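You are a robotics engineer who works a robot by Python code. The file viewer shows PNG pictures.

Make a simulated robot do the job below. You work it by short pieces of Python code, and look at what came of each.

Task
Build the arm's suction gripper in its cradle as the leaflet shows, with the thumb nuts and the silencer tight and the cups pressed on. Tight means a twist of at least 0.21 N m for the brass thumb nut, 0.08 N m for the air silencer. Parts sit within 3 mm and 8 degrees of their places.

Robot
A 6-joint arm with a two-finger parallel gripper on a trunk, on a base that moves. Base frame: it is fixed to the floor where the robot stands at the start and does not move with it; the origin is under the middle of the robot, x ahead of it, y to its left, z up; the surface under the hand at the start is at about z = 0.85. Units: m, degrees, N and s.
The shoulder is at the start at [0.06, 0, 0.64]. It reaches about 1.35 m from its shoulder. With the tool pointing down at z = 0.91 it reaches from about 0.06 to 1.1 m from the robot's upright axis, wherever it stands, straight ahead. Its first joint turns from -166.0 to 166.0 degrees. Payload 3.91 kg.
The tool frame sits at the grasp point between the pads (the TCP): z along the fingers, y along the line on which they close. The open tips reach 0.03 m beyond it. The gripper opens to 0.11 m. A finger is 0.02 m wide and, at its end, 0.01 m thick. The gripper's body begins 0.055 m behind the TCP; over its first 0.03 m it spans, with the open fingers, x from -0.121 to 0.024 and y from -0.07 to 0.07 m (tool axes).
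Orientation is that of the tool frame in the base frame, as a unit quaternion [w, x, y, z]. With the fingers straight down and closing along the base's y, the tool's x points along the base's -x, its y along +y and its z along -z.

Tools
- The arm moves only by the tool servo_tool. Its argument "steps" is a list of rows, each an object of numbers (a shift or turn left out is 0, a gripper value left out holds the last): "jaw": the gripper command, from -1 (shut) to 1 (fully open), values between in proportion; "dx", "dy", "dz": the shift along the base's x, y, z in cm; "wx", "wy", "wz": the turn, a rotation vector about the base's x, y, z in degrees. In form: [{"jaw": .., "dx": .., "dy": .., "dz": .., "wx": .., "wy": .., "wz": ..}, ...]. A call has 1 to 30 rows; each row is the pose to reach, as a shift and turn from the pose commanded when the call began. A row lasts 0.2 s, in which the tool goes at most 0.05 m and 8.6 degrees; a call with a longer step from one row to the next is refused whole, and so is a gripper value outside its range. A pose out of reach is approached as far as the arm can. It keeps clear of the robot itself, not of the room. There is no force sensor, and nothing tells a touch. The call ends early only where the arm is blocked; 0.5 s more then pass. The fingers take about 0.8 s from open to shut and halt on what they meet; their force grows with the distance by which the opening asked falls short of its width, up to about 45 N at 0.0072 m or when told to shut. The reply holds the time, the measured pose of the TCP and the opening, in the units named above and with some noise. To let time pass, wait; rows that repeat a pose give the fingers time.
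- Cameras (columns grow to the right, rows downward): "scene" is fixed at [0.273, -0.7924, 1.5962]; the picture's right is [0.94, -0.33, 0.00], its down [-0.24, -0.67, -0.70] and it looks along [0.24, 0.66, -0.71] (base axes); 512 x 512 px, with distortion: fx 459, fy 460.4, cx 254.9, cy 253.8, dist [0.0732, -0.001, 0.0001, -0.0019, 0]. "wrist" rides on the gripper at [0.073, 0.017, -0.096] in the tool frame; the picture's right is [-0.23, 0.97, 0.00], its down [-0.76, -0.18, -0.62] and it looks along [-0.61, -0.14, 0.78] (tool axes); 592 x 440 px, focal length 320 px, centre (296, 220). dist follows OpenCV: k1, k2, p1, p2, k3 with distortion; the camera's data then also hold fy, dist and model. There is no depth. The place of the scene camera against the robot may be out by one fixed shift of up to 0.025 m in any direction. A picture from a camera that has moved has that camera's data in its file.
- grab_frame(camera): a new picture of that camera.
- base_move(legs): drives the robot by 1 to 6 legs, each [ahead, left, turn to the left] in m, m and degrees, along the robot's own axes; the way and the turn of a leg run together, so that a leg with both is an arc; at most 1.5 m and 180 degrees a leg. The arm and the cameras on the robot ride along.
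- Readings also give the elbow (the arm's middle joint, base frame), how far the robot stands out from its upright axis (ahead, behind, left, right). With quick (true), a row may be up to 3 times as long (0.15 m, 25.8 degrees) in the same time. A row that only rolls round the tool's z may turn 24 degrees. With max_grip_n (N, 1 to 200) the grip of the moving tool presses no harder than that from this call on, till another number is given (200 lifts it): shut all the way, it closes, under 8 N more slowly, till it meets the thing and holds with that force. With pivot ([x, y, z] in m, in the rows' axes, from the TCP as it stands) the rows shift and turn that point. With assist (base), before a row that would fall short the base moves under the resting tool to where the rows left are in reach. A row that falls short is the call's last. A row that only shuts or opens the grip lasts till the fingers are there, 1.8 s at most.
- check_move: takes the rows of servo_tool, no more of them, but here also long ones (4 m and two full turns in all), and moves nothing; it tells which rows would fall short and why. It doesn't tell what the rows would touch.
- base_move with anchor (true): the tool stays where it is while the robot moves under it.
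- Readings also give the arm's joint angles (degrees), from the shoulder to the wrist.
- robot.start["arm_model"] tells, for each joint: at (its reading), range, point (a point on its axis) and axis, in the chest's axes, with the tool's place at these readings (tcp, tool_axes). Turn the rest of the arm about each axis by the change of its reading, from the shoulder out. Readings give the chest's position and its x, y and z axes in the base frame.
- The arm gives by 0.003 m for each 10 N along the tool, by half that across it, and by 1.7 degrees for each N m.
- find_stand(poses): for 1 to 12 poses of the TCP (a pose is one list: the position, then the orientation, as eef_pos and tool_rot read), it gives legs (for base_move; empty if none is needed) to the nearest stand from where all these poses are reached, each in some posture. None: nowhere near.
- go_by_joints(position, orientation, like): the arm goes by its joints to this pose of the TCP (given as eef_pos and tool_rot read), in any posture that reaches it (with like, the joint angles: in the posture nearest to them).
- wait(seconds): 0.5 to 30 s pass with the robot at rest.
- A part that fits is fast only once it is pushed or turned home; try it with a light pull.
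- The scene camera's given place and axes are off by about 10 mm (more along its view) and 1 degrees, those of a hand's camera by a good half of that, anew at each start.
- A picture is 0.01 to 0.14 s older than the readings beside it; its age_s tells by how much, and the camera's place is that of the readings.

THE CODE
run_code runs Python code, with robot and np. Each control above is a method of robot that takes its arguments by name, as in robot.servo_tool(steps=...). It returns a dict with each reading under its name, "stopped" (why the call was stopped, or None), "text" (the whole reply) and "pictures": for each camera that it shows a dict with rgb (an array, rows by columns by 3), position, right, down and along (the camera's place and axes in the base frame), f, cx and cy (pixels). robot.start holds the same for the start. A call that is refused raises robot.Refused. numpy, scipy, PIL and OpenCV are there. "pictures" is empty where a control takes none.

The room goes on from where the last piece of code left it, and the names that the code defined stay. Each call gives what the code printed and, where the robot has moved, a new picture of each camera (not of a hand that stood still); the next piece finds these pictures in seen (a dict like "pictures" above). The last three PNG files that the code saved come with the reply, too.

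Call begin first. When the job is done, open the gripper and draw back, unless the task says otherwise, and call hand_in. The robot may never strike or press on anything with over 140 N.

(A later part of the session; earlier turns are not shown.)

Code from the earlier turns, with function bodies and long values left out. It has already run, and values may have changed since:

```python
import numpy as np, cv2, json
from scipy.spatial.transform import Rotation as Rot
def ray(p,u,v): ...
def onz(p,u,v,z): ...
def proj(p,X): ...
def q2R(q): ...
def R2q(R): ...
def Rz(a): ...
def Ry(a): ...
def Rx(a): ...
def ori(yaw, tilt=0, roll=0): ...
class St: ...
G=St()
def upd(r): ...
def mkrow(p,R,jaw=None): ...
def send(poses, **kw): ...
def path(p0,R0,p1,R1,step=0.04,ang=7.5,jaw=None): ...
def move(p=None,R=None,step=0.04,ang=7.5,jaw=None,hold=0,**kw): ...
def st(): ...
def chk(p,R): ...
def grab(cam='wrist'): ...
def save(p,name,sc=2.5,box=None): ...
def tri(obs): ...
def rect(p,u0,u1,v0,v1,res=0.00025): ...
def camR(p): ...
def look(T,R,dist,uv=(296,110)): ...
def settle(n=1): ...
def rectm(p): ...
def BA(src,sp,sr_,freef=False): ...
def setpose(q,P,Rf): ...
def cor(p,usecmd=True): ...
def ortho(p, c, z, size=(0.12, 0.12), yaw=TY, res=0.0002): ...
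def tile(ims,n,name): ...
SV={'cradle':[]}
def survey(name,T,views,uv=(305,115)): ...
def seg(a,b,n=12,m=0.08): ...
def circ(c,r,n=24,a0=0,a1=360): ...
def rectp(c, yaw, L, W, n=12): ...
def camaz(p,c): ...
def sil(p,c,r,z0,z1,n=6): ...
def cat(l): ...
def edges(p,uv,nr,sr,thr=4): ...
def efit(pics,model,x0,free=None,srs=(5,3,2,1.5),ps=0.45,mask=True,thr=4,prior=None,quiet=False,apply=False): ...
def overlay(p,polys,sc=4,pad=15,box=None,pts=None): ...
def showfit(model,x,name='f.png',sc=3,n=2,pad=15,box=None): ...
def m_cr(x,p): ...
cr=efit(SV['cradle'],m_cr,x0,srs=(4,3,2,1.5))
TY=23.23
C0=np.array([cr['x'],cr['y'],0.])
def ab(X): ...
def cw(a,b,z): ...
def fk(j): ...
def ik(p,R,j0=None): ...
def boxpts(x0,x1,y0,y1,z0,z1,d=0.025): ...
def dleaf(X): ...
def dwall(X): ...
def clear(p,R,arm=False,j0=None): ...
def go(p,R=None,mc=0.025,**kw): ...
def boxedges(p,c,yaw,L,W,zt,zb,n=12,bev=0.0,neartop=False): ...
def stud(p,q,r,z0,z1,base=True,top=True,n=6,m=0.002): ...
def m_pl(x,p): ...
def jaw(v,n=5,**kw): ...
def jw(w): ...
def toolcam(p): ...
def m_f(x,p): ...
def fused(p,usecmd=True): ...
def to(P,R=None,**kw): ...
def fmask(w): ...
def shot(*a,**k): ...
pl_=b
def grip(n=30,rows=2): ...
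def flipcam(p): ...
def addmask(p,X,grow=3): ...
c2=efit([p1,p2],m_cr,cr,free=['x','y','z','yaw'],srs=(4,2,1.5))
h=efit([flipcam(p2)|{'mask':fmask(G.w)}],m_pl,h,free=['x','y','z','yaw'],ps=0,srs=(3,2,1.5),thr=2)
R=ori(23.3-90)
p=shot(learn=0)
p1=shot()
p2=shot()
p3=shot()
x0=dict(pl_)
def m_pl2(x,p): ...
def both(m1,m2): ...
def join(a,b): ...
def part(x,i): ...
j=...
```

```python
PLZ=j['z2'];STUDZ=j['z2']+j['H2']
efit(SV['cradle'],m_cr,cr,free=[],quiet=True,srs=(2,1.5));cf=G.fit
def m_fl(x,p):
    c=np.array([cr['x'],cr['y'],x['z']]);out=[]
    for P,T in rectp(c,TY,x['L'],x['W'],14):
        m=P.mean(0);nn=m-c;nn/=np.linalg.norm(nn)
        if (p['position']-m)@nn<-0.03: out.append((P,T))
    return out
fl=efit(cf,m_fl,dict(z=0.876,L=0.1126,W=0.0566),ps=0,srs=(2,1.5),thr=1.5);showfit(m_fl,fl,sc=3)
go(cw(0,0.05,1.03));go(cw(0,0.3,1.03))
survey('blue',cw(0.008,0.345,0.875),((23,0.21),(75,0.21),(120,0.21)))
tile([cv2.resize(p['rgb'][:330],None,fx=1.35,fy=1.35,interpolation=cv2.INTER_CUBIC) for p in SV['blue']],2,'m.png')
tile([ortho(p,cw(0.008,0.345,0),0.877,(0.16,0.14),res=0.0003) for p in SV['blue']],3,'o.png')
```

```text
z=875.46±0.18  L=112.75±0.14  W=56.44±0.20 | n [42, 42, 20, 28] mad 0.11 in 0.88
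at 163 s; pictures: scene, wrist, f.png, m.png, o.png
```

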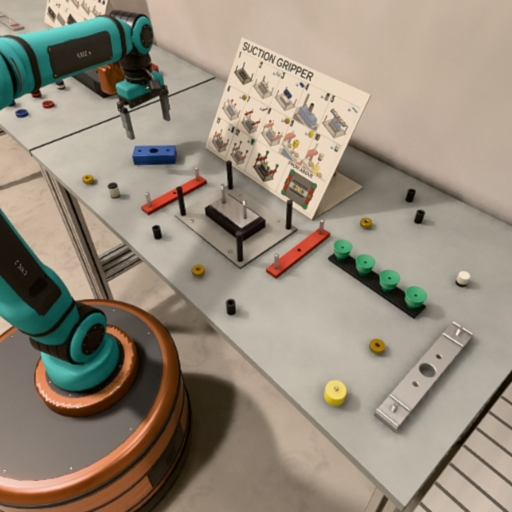

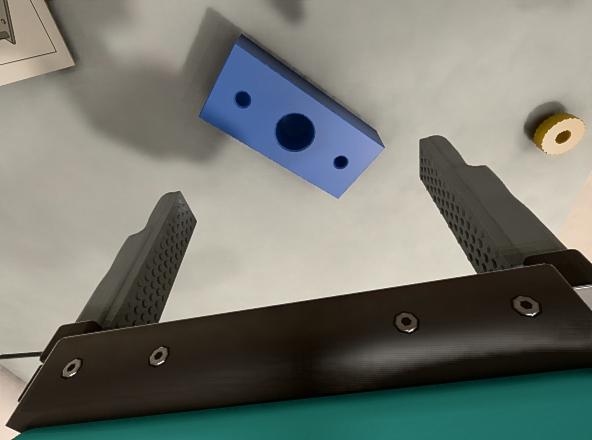

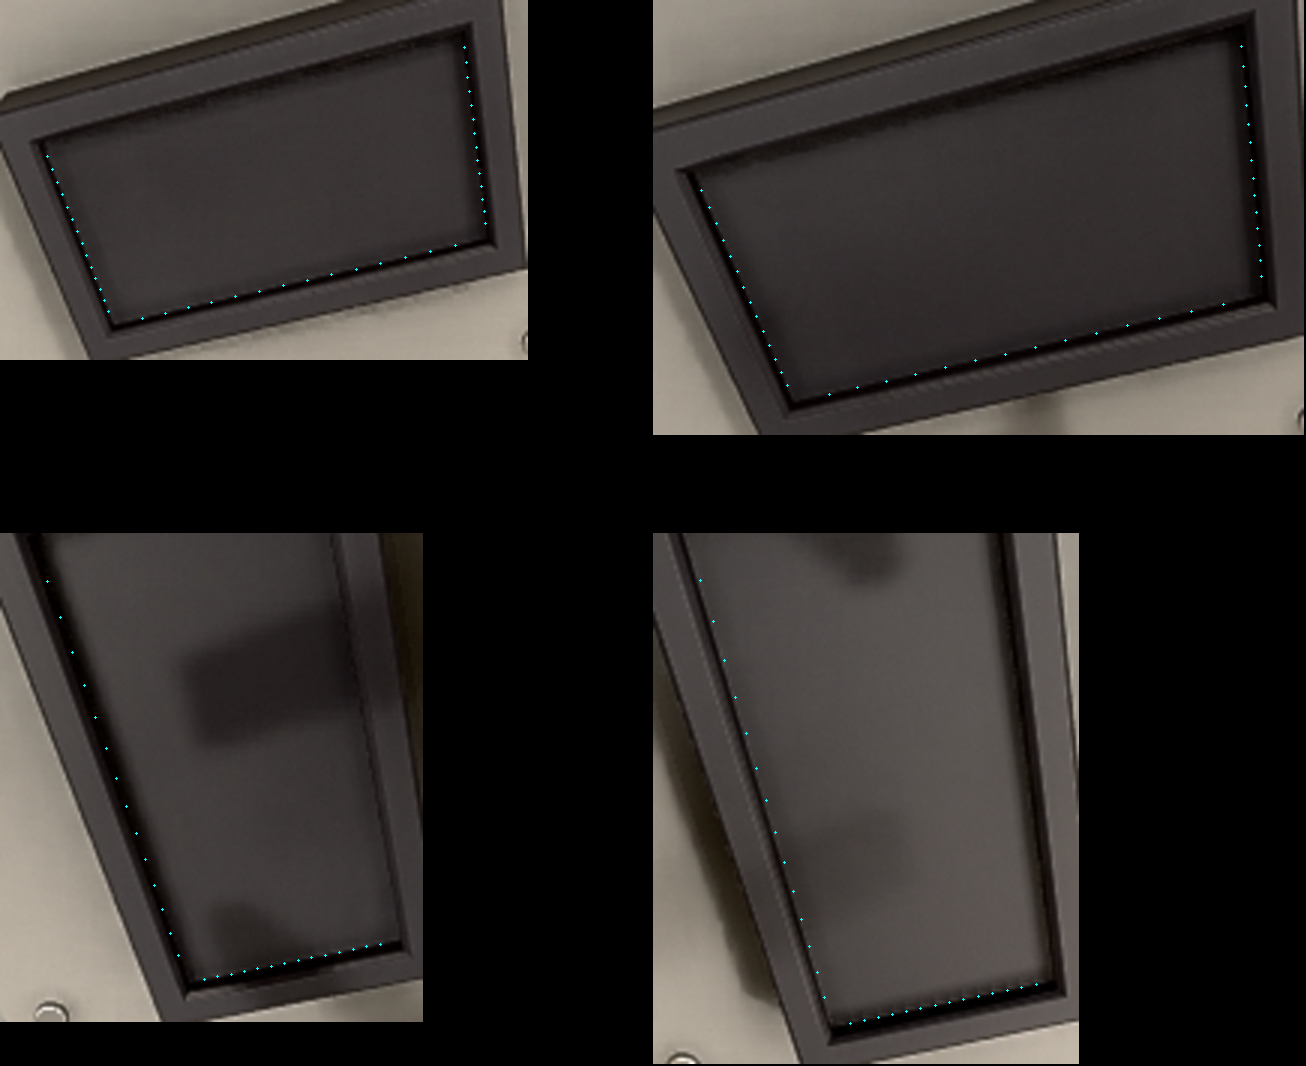

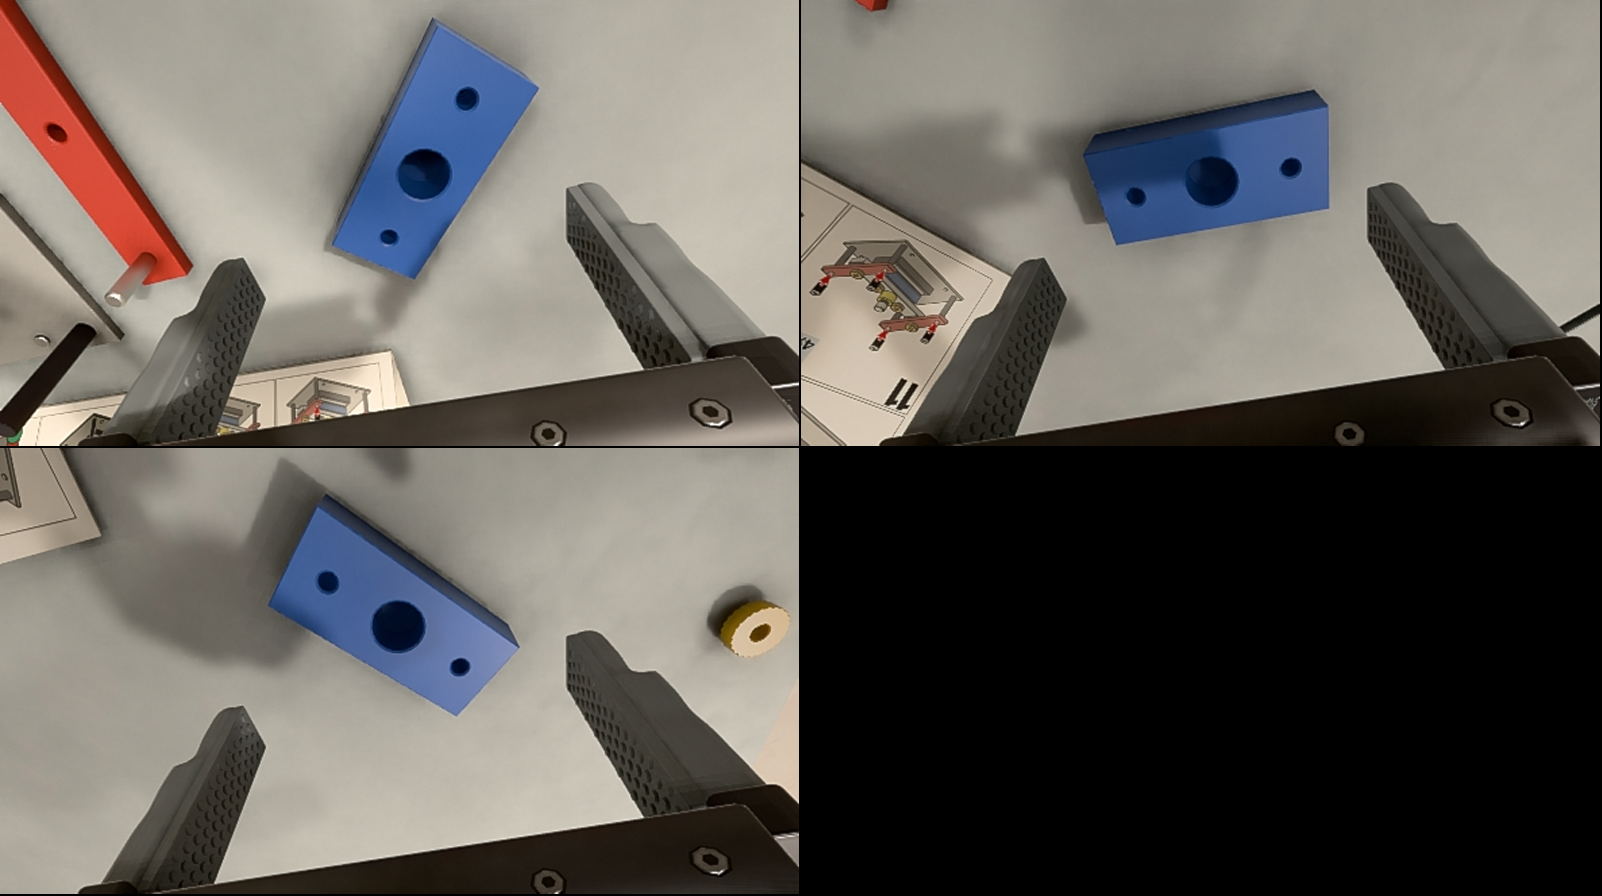

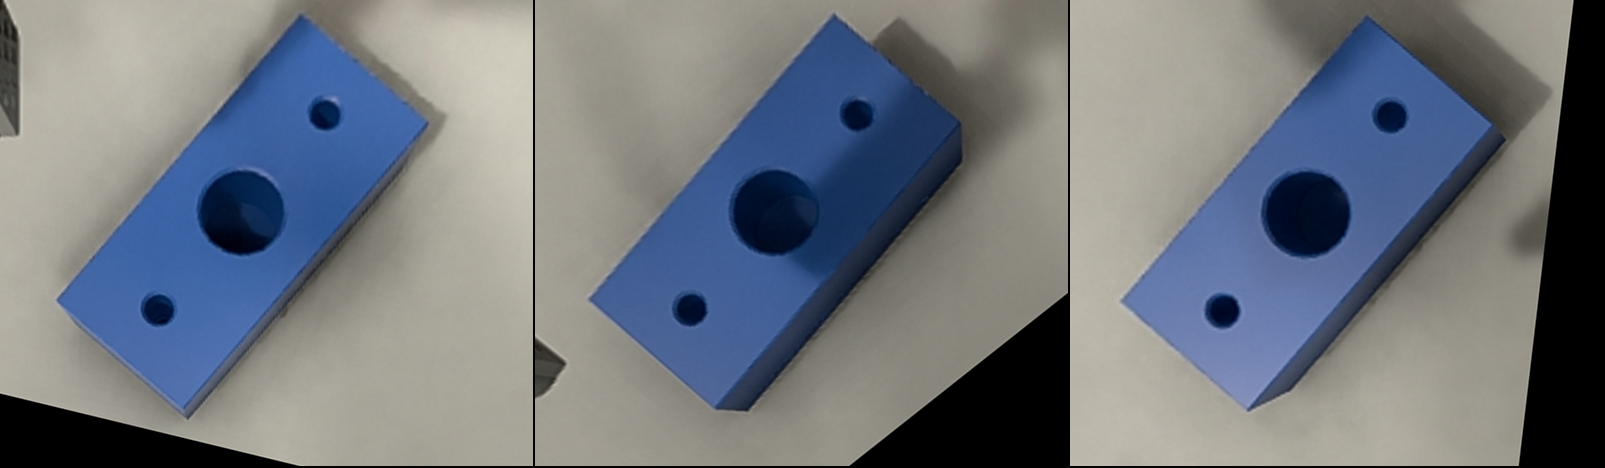

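```python
def hole(p,q,r,n=12): return [circ(q,r,n)]
def m_bl(x,p):
    c=np.array([x['x'],x['y'],x['z']]);Rr=Rz(x['yaw'])
    out=boxedges(p,c,x['yaw'],x['L'],x['W'],x['z'],x['z']-x['T'])
    out+=hole(p,c,x['R'],20)
    for sg in(1,-1): out+=hole(p,c+Rr@[0,sg*x['s'],0],x['r'])
    return out
c=cw(0.0143,0.3528,0)
bl=efit(SV['blue'],m_bl,dict(x=c[0],y=c[1],z=0.878,yaw=72.8,L=0.111,W=0.05,T=0.028,s=0.0383,r=0.005,R=0.013),srs=(4,3,2,1.5))
showfit(m_bl,bl,sc=3)
print(clear([bl['x'],bl['y'],0.89],ori(bl['yaw']-90),True),clear([bl['x'],bl['y'],0.89],ori(bl['yaw']+90),True))
```

```text
x=371.88±0.31  y=335.10±0.42  z=879.45±1.08  yaw=72.47±0.05  L=111.82±0.59  W=50.43±0.29  T=26.18±0.48  s=37.99±0.21  r=4.55±0.05  R=12.55±0.08 | n [92, 92, 92] mad 0.18 in 0.90
   shifts [[0.19, 0.17, -0.06], [-0.17, 0.18, 0.01], [-0.02, -0.34, 0.05]]
(np.float64(0.036), np.float64(0.169), array([-47., -12.,   0., 121.,   0.,  71.,  64.]), np.float64(0.0)) (np.float64(0.092), np.float64(0.169), array([ -47.,  -12.,    0.,  121.,    0.,   71., -116.]), np.float64(0.0))
at 163 s; pictures: f.png
```

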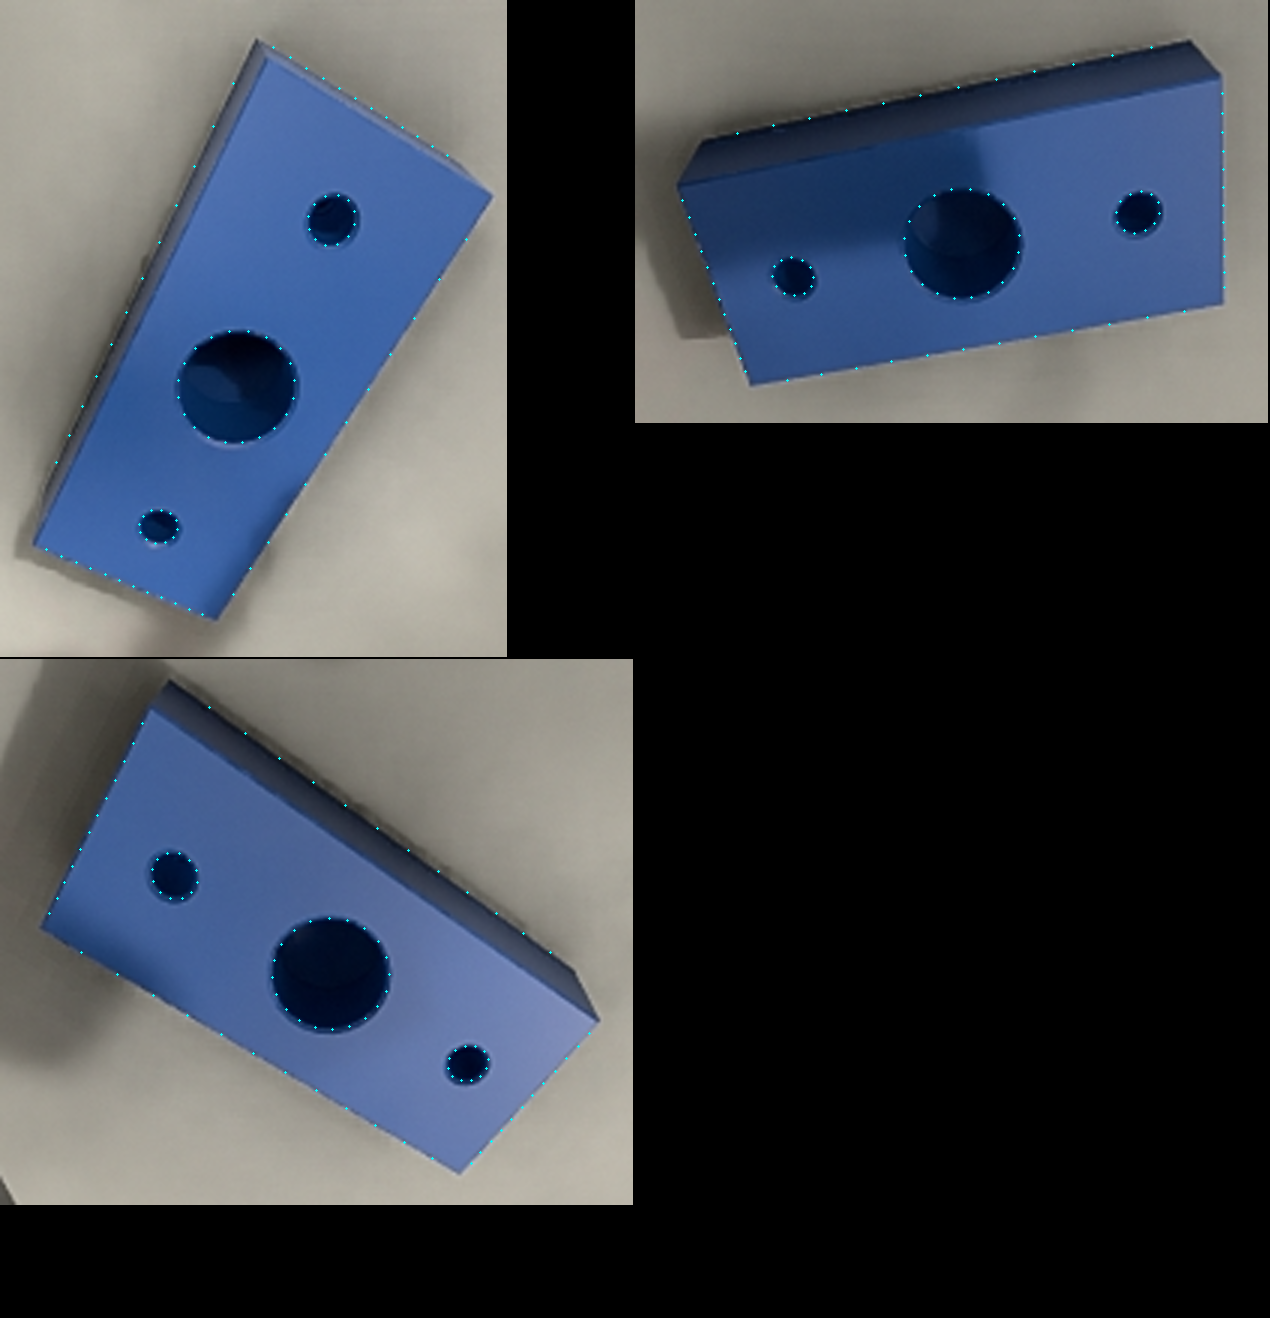

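```python
R=ori(bl['yaw']+90)
to([bl['x'],bl['y'],0.96],R,jaw=jw(0.08));p1=shot()
to([bl['x'],bl['y'],0.925],R,step=0.02);p2=shot()
a=efit([p1,p2]+SV['blue'],m_bl,bl,srs=(3,2,1.5))
b=efit([p1,p2],m_bl,a,free=['x','y','z','yaw'],srs=(3,2,1.5));showfit(m_bl,b,sc=2.5);print(G.off)
```

```text
x=371.96±0.21  y=335.55±0.26  z=878.36±0.60  yaw=72.44±0.04  L=112.24±0.35  W=50.62±0.17  T=25.98±0.31  s=38.22±0.13  r=4.48±0.03  R=12.53±0.05 | n [88, 92, 92, 92, 92] mad 0.19 in 0.90
   shifts [[0.02, -0.73, 0.52], [0.14, 0.04, 0.43], [-0.05, 0.52, -0.36], [-0.25, 0.35, -0.32], [0.14, -0.18, -0.27]]
x=371.85±0.32  y=335.93±0.32  z=877.77±0.34  yaw=72.37±0.06 | n [87, 92] mad 0.18 in 0.90
   shifts [[-0.07, -0.39, 0.03], [0.07, 0.39, -0.03]]
[-0.0011  0.0015  0.0012]
at 168 s; pictures: scene, wrist, f.png
```

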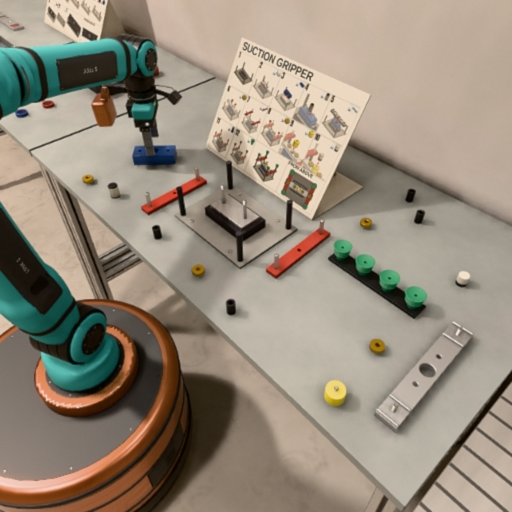

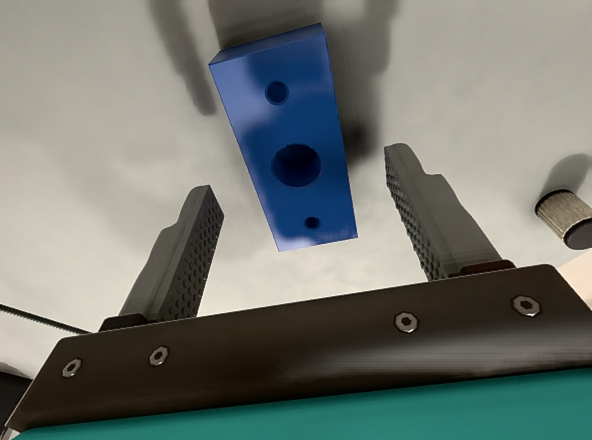

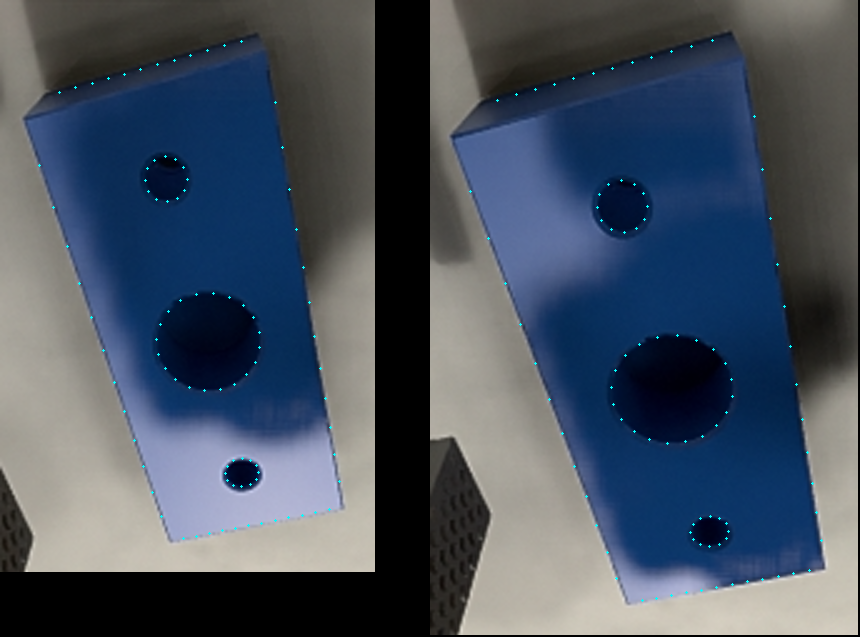

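```python
bl=b
def tilted(m):
    def f(x,p):
        Q=Rx(x['rx'])@Ry(x['ry']);c=np.array([x['x'],x['y'],x['z']])
        return [((P-c)@Q.T+c,T@Q.T) for P,T in m(x,p)]
    return f
def inhand(p,m,x0,free=('x','y','z','yaw','rx','ry'),**k):
    q=flipcam(p);q['mask']=fmask(p['w']);x=dict(rx=0,ry=0);x.update(x0)
    k.setdefault('srs',(3,2,1.5))
    return efit([q],tilted(m),x,free=list(free),ps=0,**k)
R=ori(bl['yaw']+90)
to([bl['x'],bl['y'],0.8915],R,step=0.01,jaw=jw(0.066))
print(grip(30));st()
to([bl['x'],bl['y'],0.94],R,step=0.015);p=shot()
x0=dict(bl);x0.update(x=0,y=0,z=bl['z']-0.8915,yaw=90)
h=inhand(p,m_bl,x0)
to([bl['x'],bl['y'],1.02],R,step=0.025)
R=ori(TY+90);to(cw(0,0,1.02),R,step=0.03);p1=shot()
h=inhand(p1,m_bl,h);showfit(tilted(m_bl),h,sc=3)
```

```text
0.0495
t 171.3 pos [0.3721 0.3346 0.8923] err mm [-0.9  0.1  2. ] rot err [-0.11  0.02 -0.09] w 0.0495 j [-47.0, -11.8, 0.0, 120.5, -0.1, 71.4, -115.3]
rx=0.35±0.31  ry=-0.48±0.11  x=-0.26±0.07  y=-0.11±0.04  z=-13.08±0.11  yaw=90.08±0.07 | n [81] mad 0.24 in 0.90
rx=0.45±0.30  ry=0.05±0.10  x=-0.85±0.05  y=0.32±0.06  z=-11.98±0.11  yaw=90.09±0.08 | n [82] mad 0.20 in 0.74
at 179 s; pictures: scene, wrist, f.png
```

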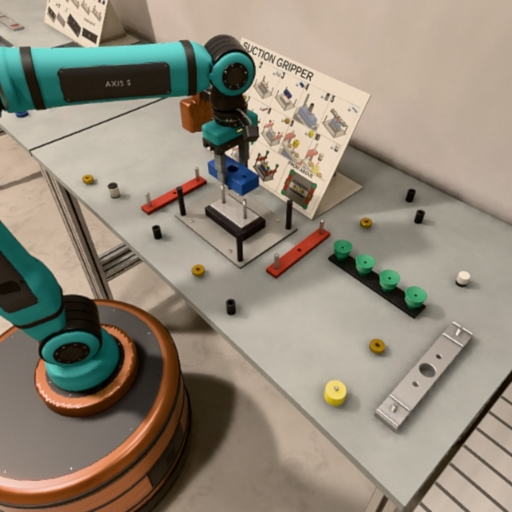

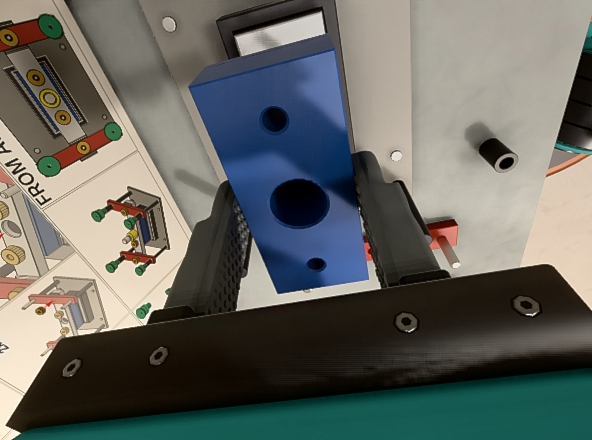

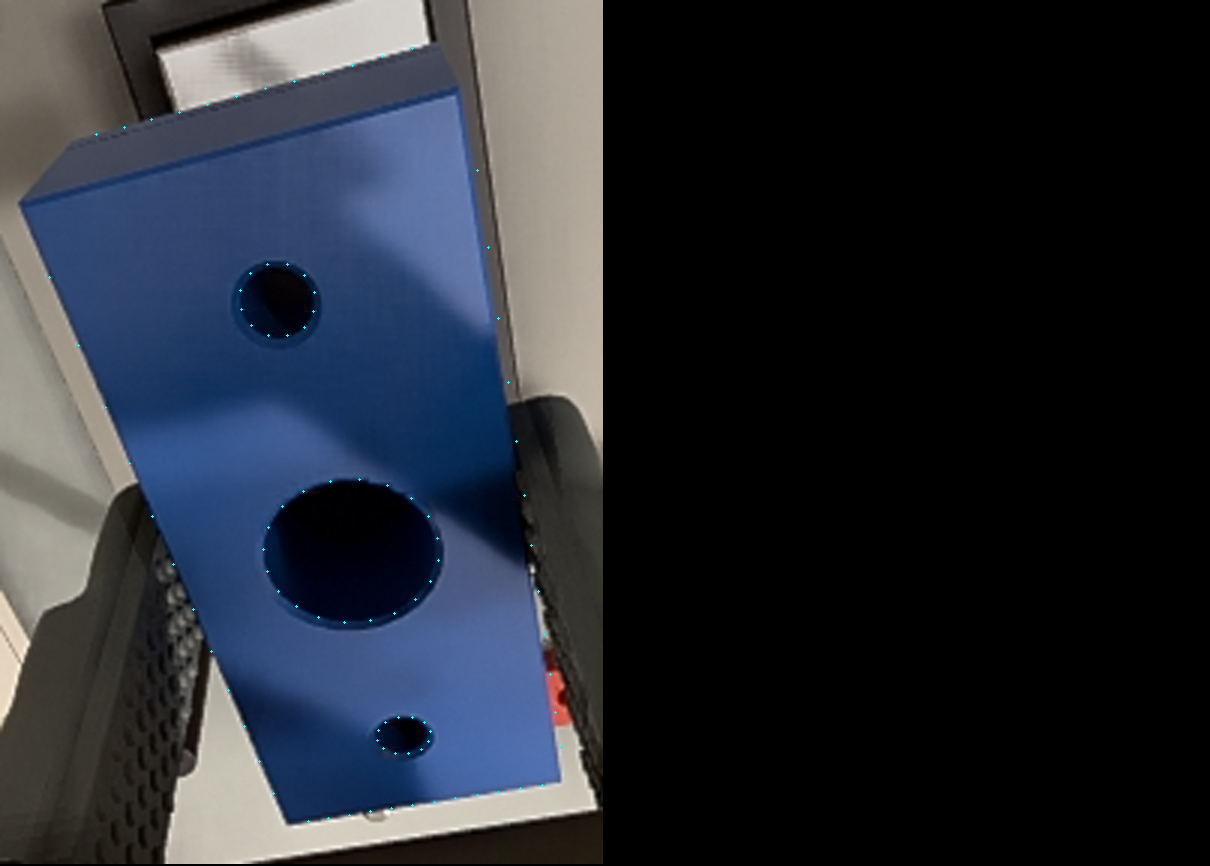

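```python
def m_bl2(x,p):
    c=np.array([x['x'],x['y'],x['z']]);Rr=Rz(x['yaw'])
    out=rectp(c-[0,0,0.0003],x['yaw'],x['L'],x['W'])
    out+=hole(p,c-[0,0,x['d']],x['R'],20)
    for sg in(1,-1): out+=hole(p,c+Rr@[0,sg*x['s'],-x['d']],x['r'])
    return out
x0=dict(x=0,y=-0.0001,z=-0.013,yaw=90,L=0.1116,W=0.0502,s=0.03825,r=0.0043,R=0.0123,d=0.0009)
for q in(p,p1):
    h=inhand(q,m_bl2,x0,free=('x','y','z','yaw','ry','r','R','L','W','d'),srs=(2,1.5,1.2),thr=2)
im=overlay(G.fit[0],tilted(m_bl2)(h,G.fit[0]),3)
to(cw(-0.06,0,1.0),R,step=0.02);p2=shot()
to(cw(0,0,1.0),R,step=0.02);p3=shot()
for q in(p1,p2,p3): addmask(q,boxpts(-.057,.057,-.0255,.0255,-.041,-.012,1))
j2=efit([p1,p2,p3],both(m_cr,m_pl2),j,free=['x1','y1','z1','yaw1','x2','y2','z2','yaw2'],srs=(4,2,1.5),thr=3)
tile([im]+[overlay(q,both(m_cr,m_pl2)(j2,q),2) for q in G.fit[1:]],3,'f.png');print(G.off)
```

```text
ry=-0.00±0.25  x=-0.18±0.21  y=-0.02±0.07  z=-11.91±0.45  yaw=89.99±0.06  L=111.34±0.20  W=49.99±0.24  r=4.35±0.04  R=12.46±0.06  d=1.16±0.15 | n [83] mad 0.12 in 0.98
ry=-0.22±0.24  x=0.01±0.20  y=-0.09±0.07  z=-12.32±0.43  yaw=90.09±0.07  L=111.53±0.19  W=50.11±0.23  r=4.37±0.04  R=12.46±0.05  d=1.09±0.15 | n [84] mad 0.09 in 0.95
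x1=498.12±0.27  y1=6.70±0.27  z1=882.09±0.29  yaw1=23.26±0.05  x2=497.68±0.36  y2=5.52±0.32  z2=893.17±0.63  yaw2=23.24±0.11 | n [42, 70, 38] mad 0.09 in 0.96
   shifts [[0.32, -0.27, 0.54], [-0.07, 0.33, 0.12], [-0.26, -0.06, -0.04]]
[-0.0007  0.0007  0.0013]
at 183 s; pictures: scene, wrist, f.png
```

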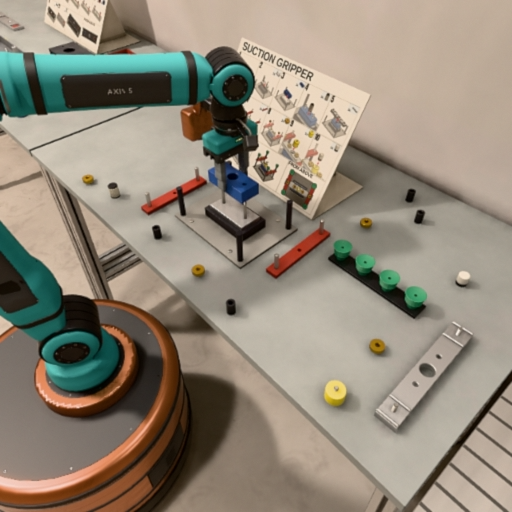

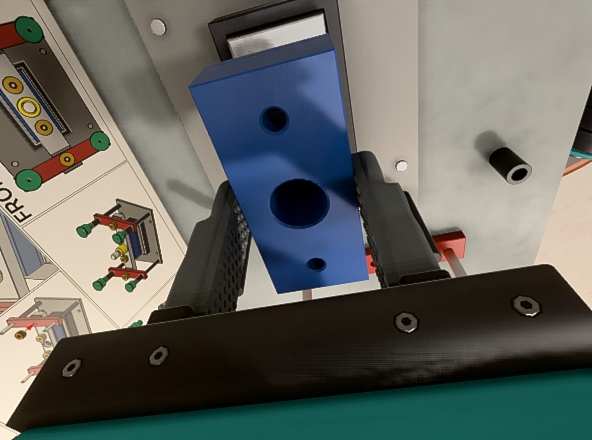

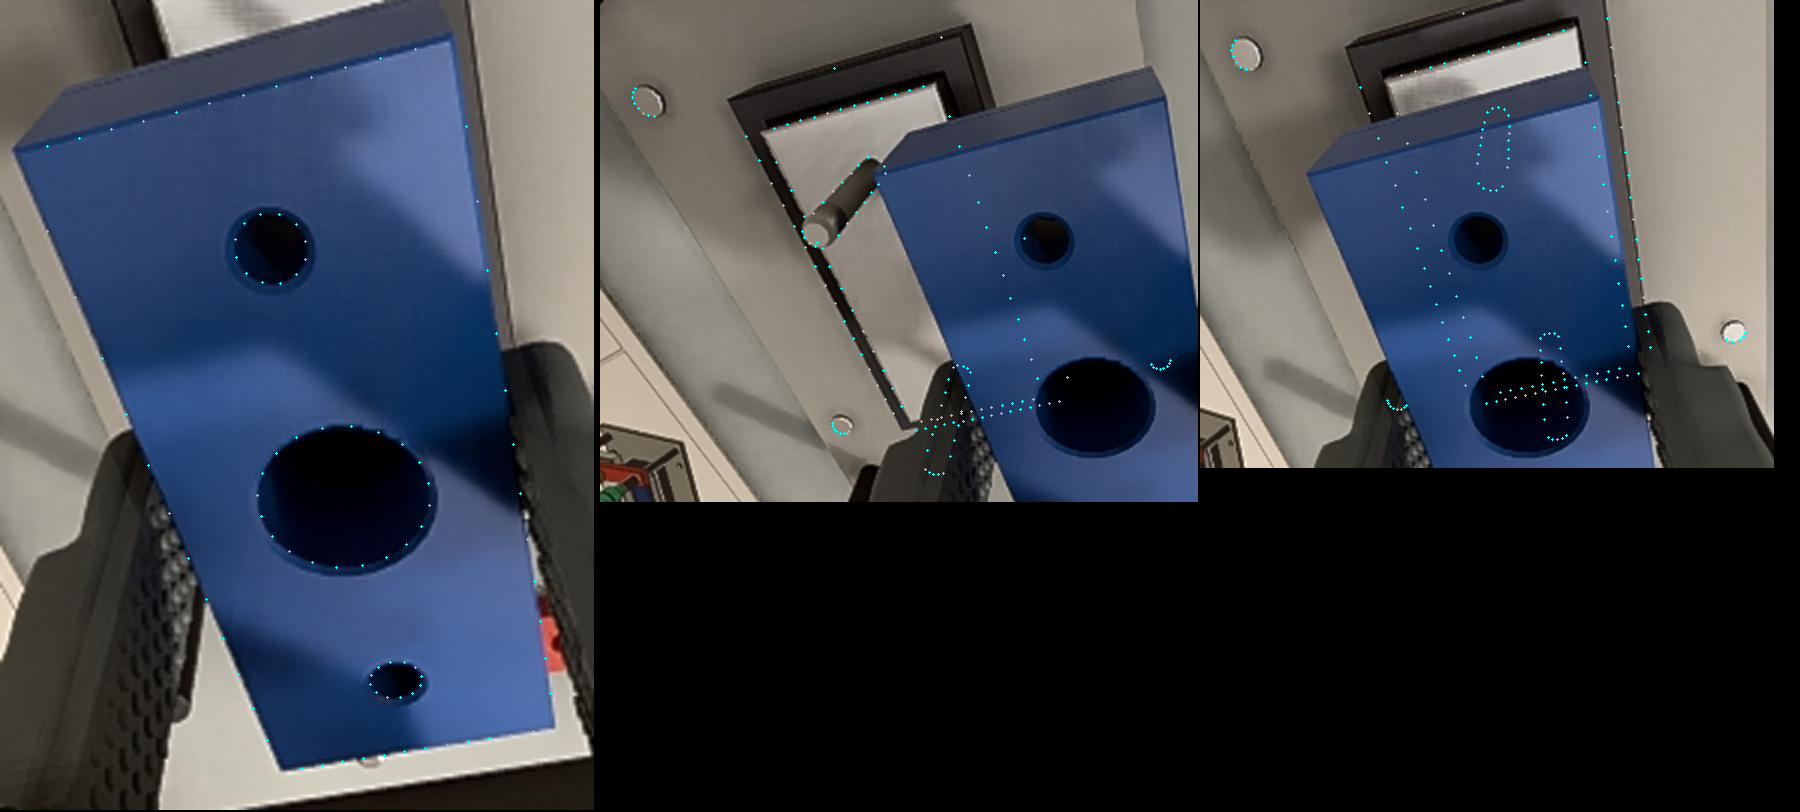

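```python
PC=np.array([0.4982,0.0062])
def dn(xy,z,R=None,step=0.002,**k):
    to([xy[0],xy[1],z],R,step=step,**k);p=shot(learn=0,wait=0.6)
    print('z',round(z*1e3,1),'dev',(p['dev']*1e3).round(1),'rot',Rot.from_matrix(p['Rf']@G.R.T).as_rotvec(degrees=True).round(2),'w',G.w);return p
R=ori(23.25+90-0.05)
p=dn(PC,0.991,R,0.004);p=dn(PC,0.984,step=0.0015);
if p['dev'][2]<0.002: p=dn(PC,0.978,step=0.0015)
h2=inhand(p,m_bl2,h,srs=(3,1.5,1.2),thr=2)
save(p,'w.png',3,(130,0,470,320))
```

```text
z 991.0 dev [-0.9  0.1 -0.2] rot [-0.07  0.25  0.25] w 0.0495
z 984.0 dev [ 0.2 -0.  -0.1] rot [0.01 0.26 0.29] w 0.0495
z 978.0 dev [0.9 0.1 0.4] rot [0.   0.31 0.13] w 0.0495
rx=0.10±0.27  ry=-0.14±0.13  x=-0.03±0.07  y=-0.06±0.04  z=-12.22±0.15  yaw=90.10±0.06 | n [84] mad 0.09 in 0.96
at 189 s; pictures: scene, wrist, w.png
```

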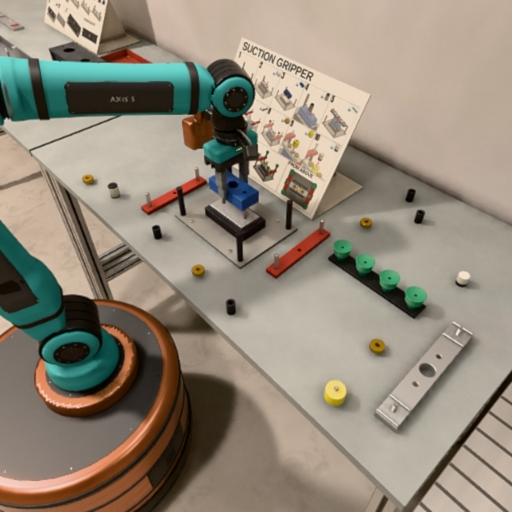

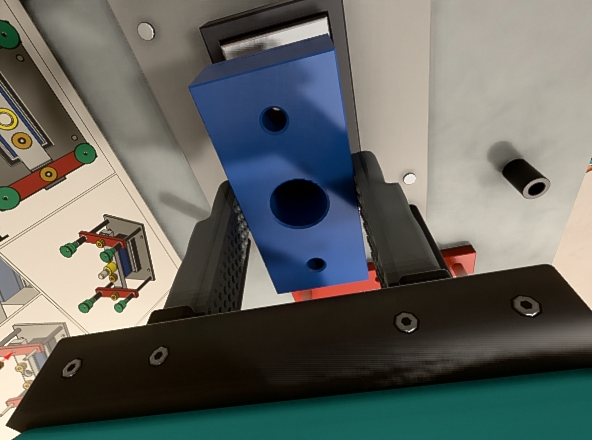

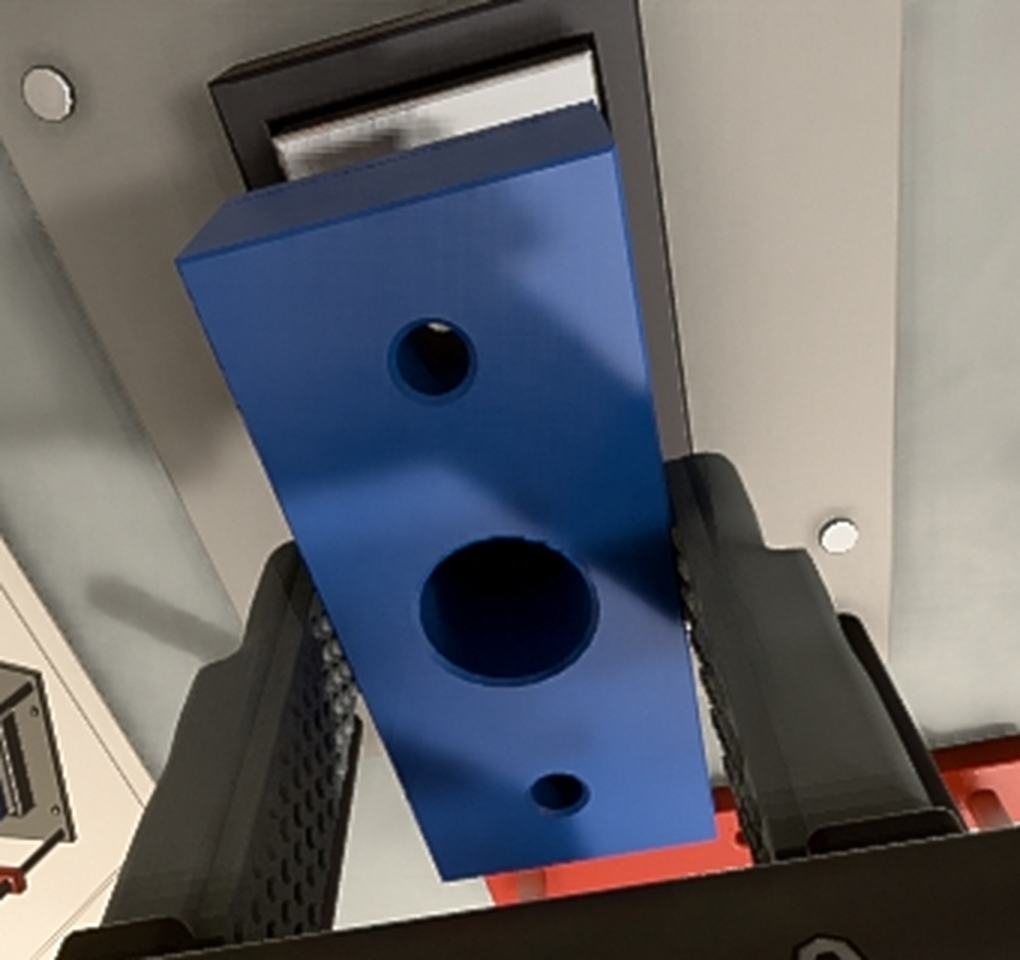

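```python
p=dn(PC,0.955,step=0.003)
assert p['dev'][2]<0.002
p=dn(PC,0.938,step=0.003)
assert p['dev'][2]<0.002
p=dn(PC,0.9325,step=0.0015)
jaw(jw(0.07),3)
to([*PC,0.96],step=0.012);p1=shot()
to([*PC,1.0],step=0.02,jaw=1);p2=shot()
to([*PC,1.0],ori(23));p3=shot()
x0=dict(h);x0.update(x=PC[0],y=PC[1],z=0.921,yaw=TY);x0.pop('rx');x0.pop('ry')
def m_bl3(x,p):
    c=np.array([x['x'],x['y'],x['z']]);Rr=Rz(x['yaw'])
    out=rectp(c-[0,0,0.0003],x['yaw'],x['L'],x['W'])+hole(p,c-[0,0,x['d']],x['R'],20)
    return out
j3=efit([p1,p2,p3],both(m_cr,m_bl3),join(cr,x0),free=['x1','y1','z1','yaw1','x2','y2','z2','yaw2'],srs=(4,2,1.5),thr=3)
showfit(both(m_cr,m_bl3),j3,sc=2)
```

```text
z 955.0 dev [ 0.3 -0.9 -0.2] rot [0.05 0.21 0.12] w 0.0495
z 938.0 dev [-0.   0.   0.2] rot [-0.04  0.31  0.23] w 0.0495
z 932.5 dev [ 0.3 -0.   1.1] rot [-0.01  0.18  0.25] w 0.0495
x1=498.02±0.26  y1=6.40±0.27  z1=881.76±0.22  yaw1=23.26±0.04  x2=497.29±0.26  y2=5.89±0.26  z2=922.02±0.16  yaw2=23.34±0.06 | n [114, 127, 118] mad 0.25 in 0.82
   shifts [[-0.06, -0.35, 0.02], [-0.16, 0.27, 0.1], [0.22, 0.08, -0.49]]
at 204 s; pictures: scene, wrist, f.png
```

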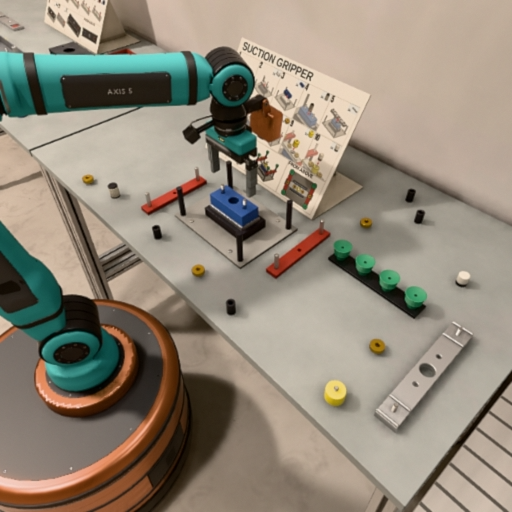

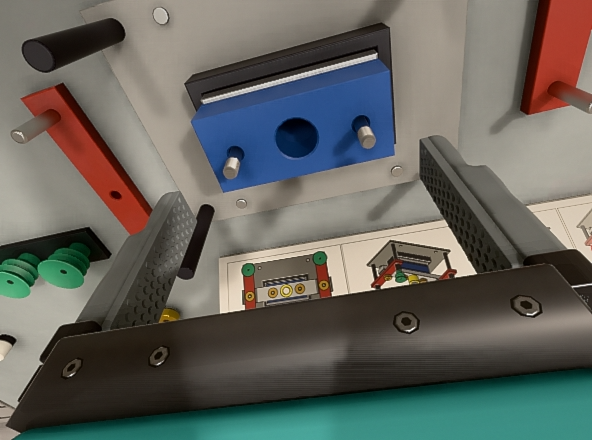

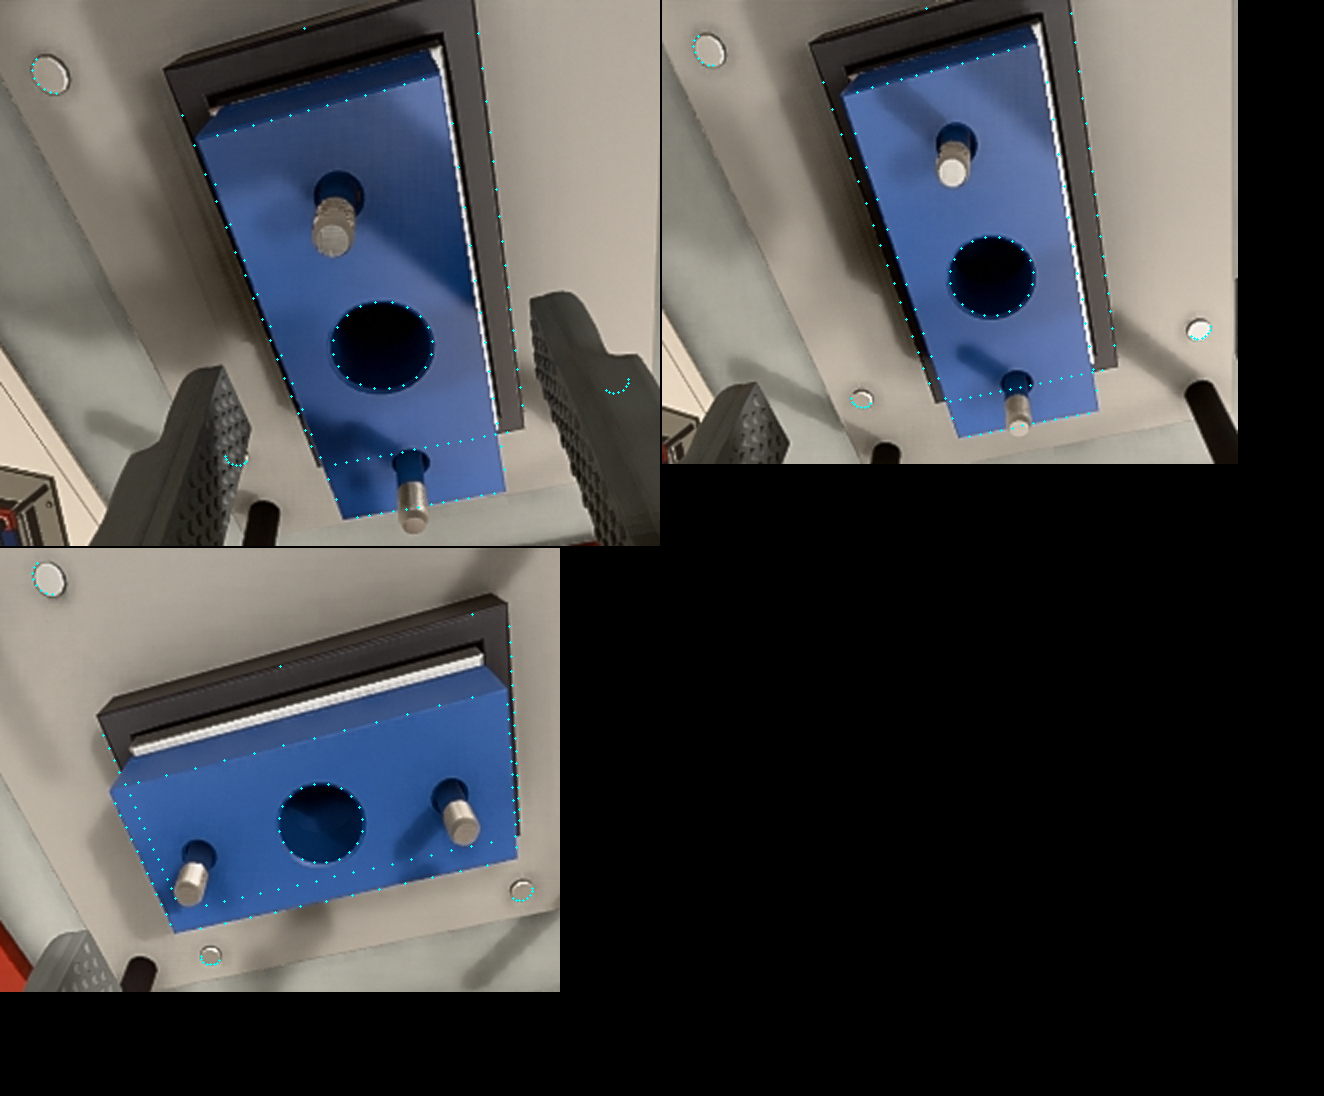

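```python
BL=part(j3,2)
go(cw(-0.02,0.05,1.03));go(cw(-0.14,0.28,1.03))
survey('filt',cw(-0.157,0.28,0.875),((23,0.2),(85,0.2),(85,0.16)))
tile([cv2.resize(p['rgb'][:330],None,fx=1.35,fy=1.35,interpolation=cv2.INTER_CUBIC) for p in SV['filt']],2,'m.png')
tile([ortho(p,cw(-0.157,0.28,0),0.88,(0.08,0.08),res=0.00016) for p in SV['filt']],3,'o.png')
```

```text
at 214 s; pictures: scene, wrist, m.png, o.png
```

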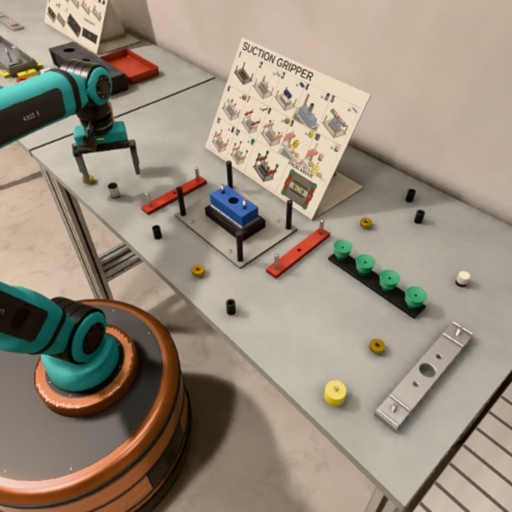

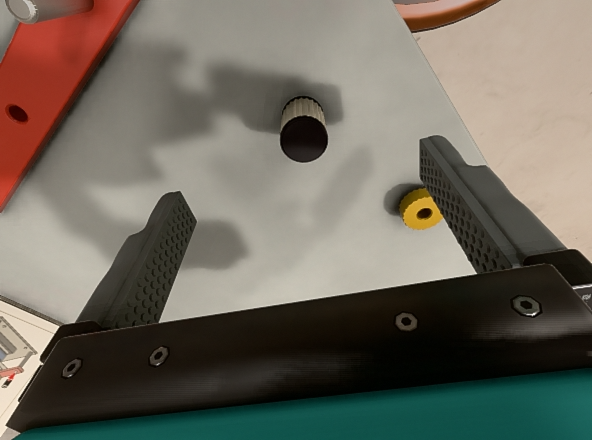

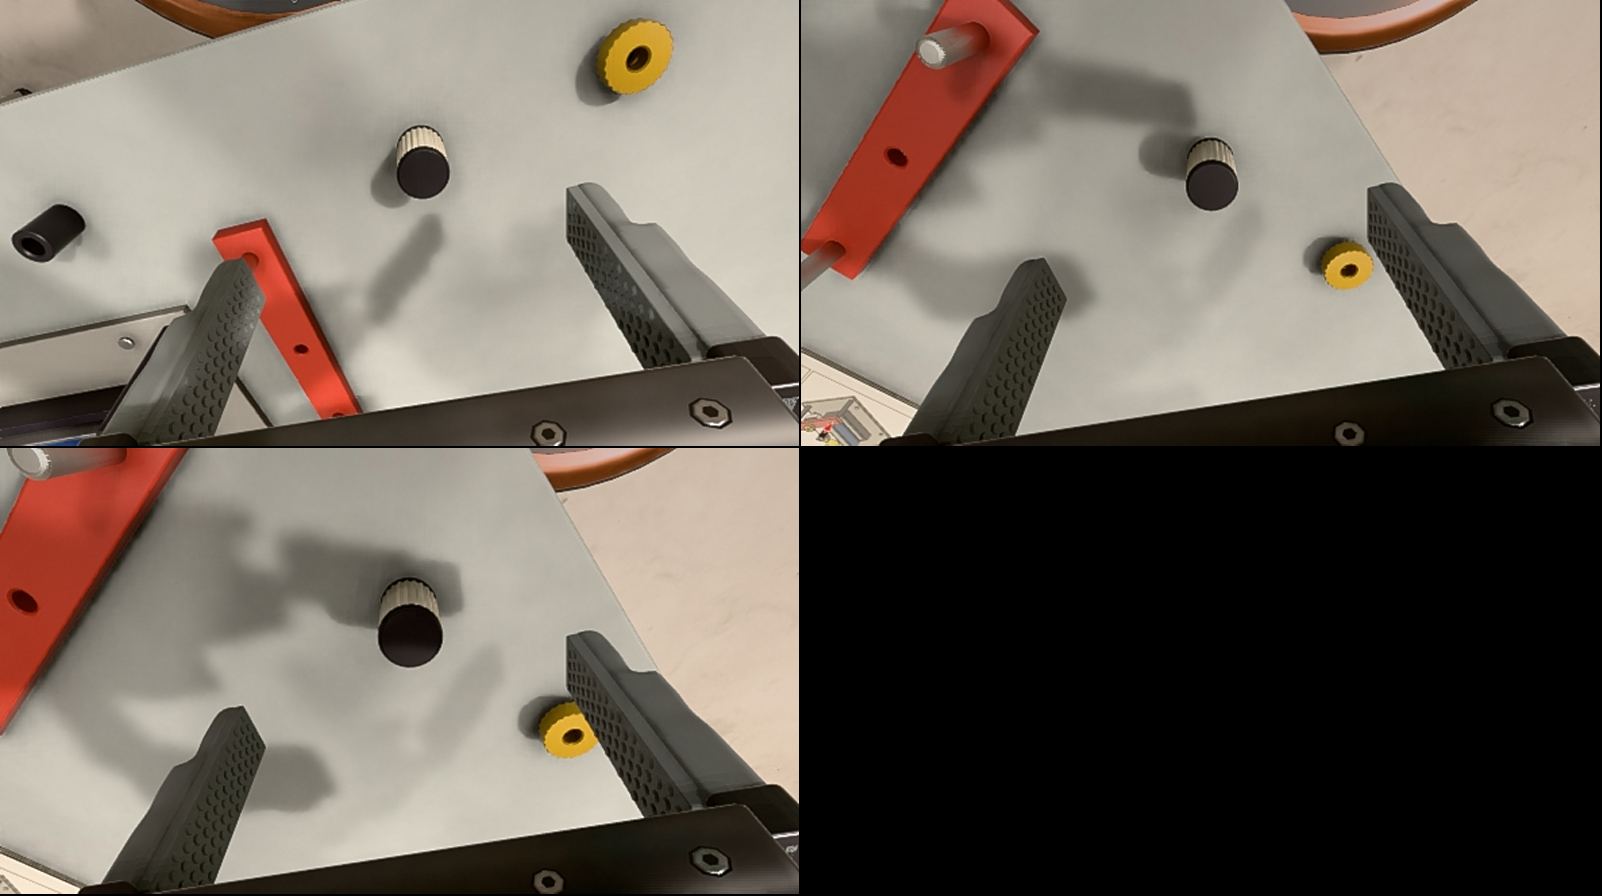

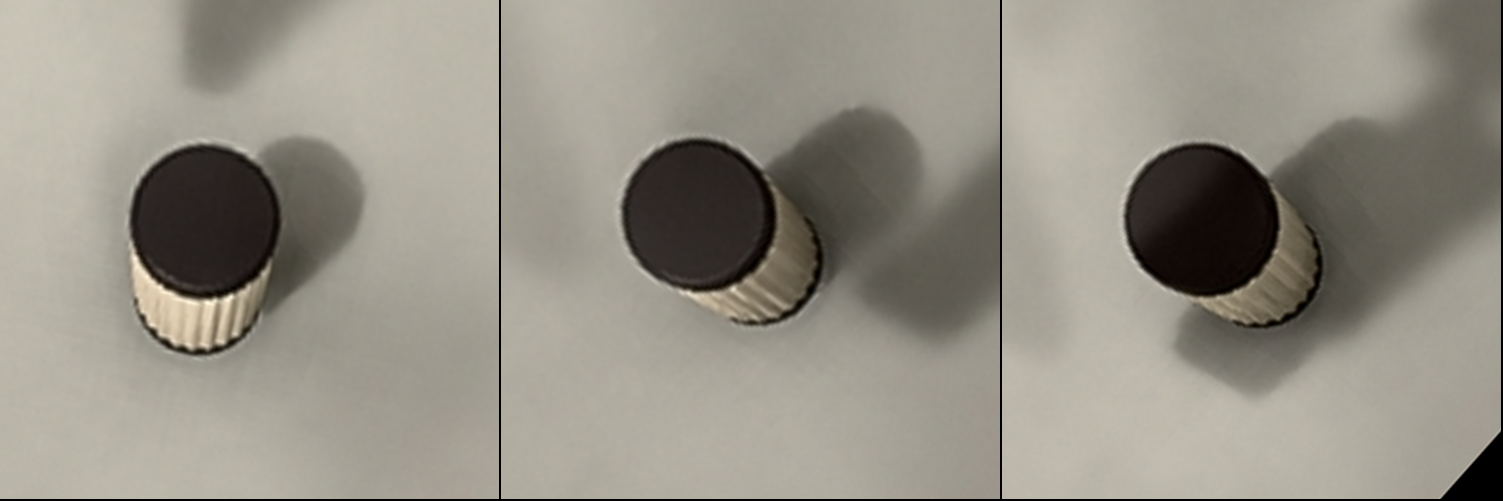

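```python
def m_cy(x,p):
    c=np.array([x['x'],x['y'],x['z']]);az=camaz(p,c)
    return [circ(c,x['r'],16,az+95,az+265),circ(c-[0,0,x['T']],x['r'],12,az-75,az+75)]+sil(p,c,x['r'],x['z']-x['T']+0.002,x['z']-0.002,5)
c=cw(-0.157+0.0045,0.28+0.0075,0)
fi=efit(SV['filt'],m_cy,dict(x=c[0],y=c[1],z=0.881,T=0.031,r=0.0117),srs=(4,3,2,1.5));showfit(m_cy,fi,sc=6,n=3)
```

```text
x=244.86±0.37  y=209.75±0.49  z=882.76±1.27  T=32.28±0.43  r=11.84±0.10 | n [38, 38, 38] mad 0.08 in 0.92
   shifts [[0.41, 0.31, 0.24], [-0.47, -0.43, -0.17], [0.06, 0.12, -0.06]]
at 214 s; pictures: f.png
```

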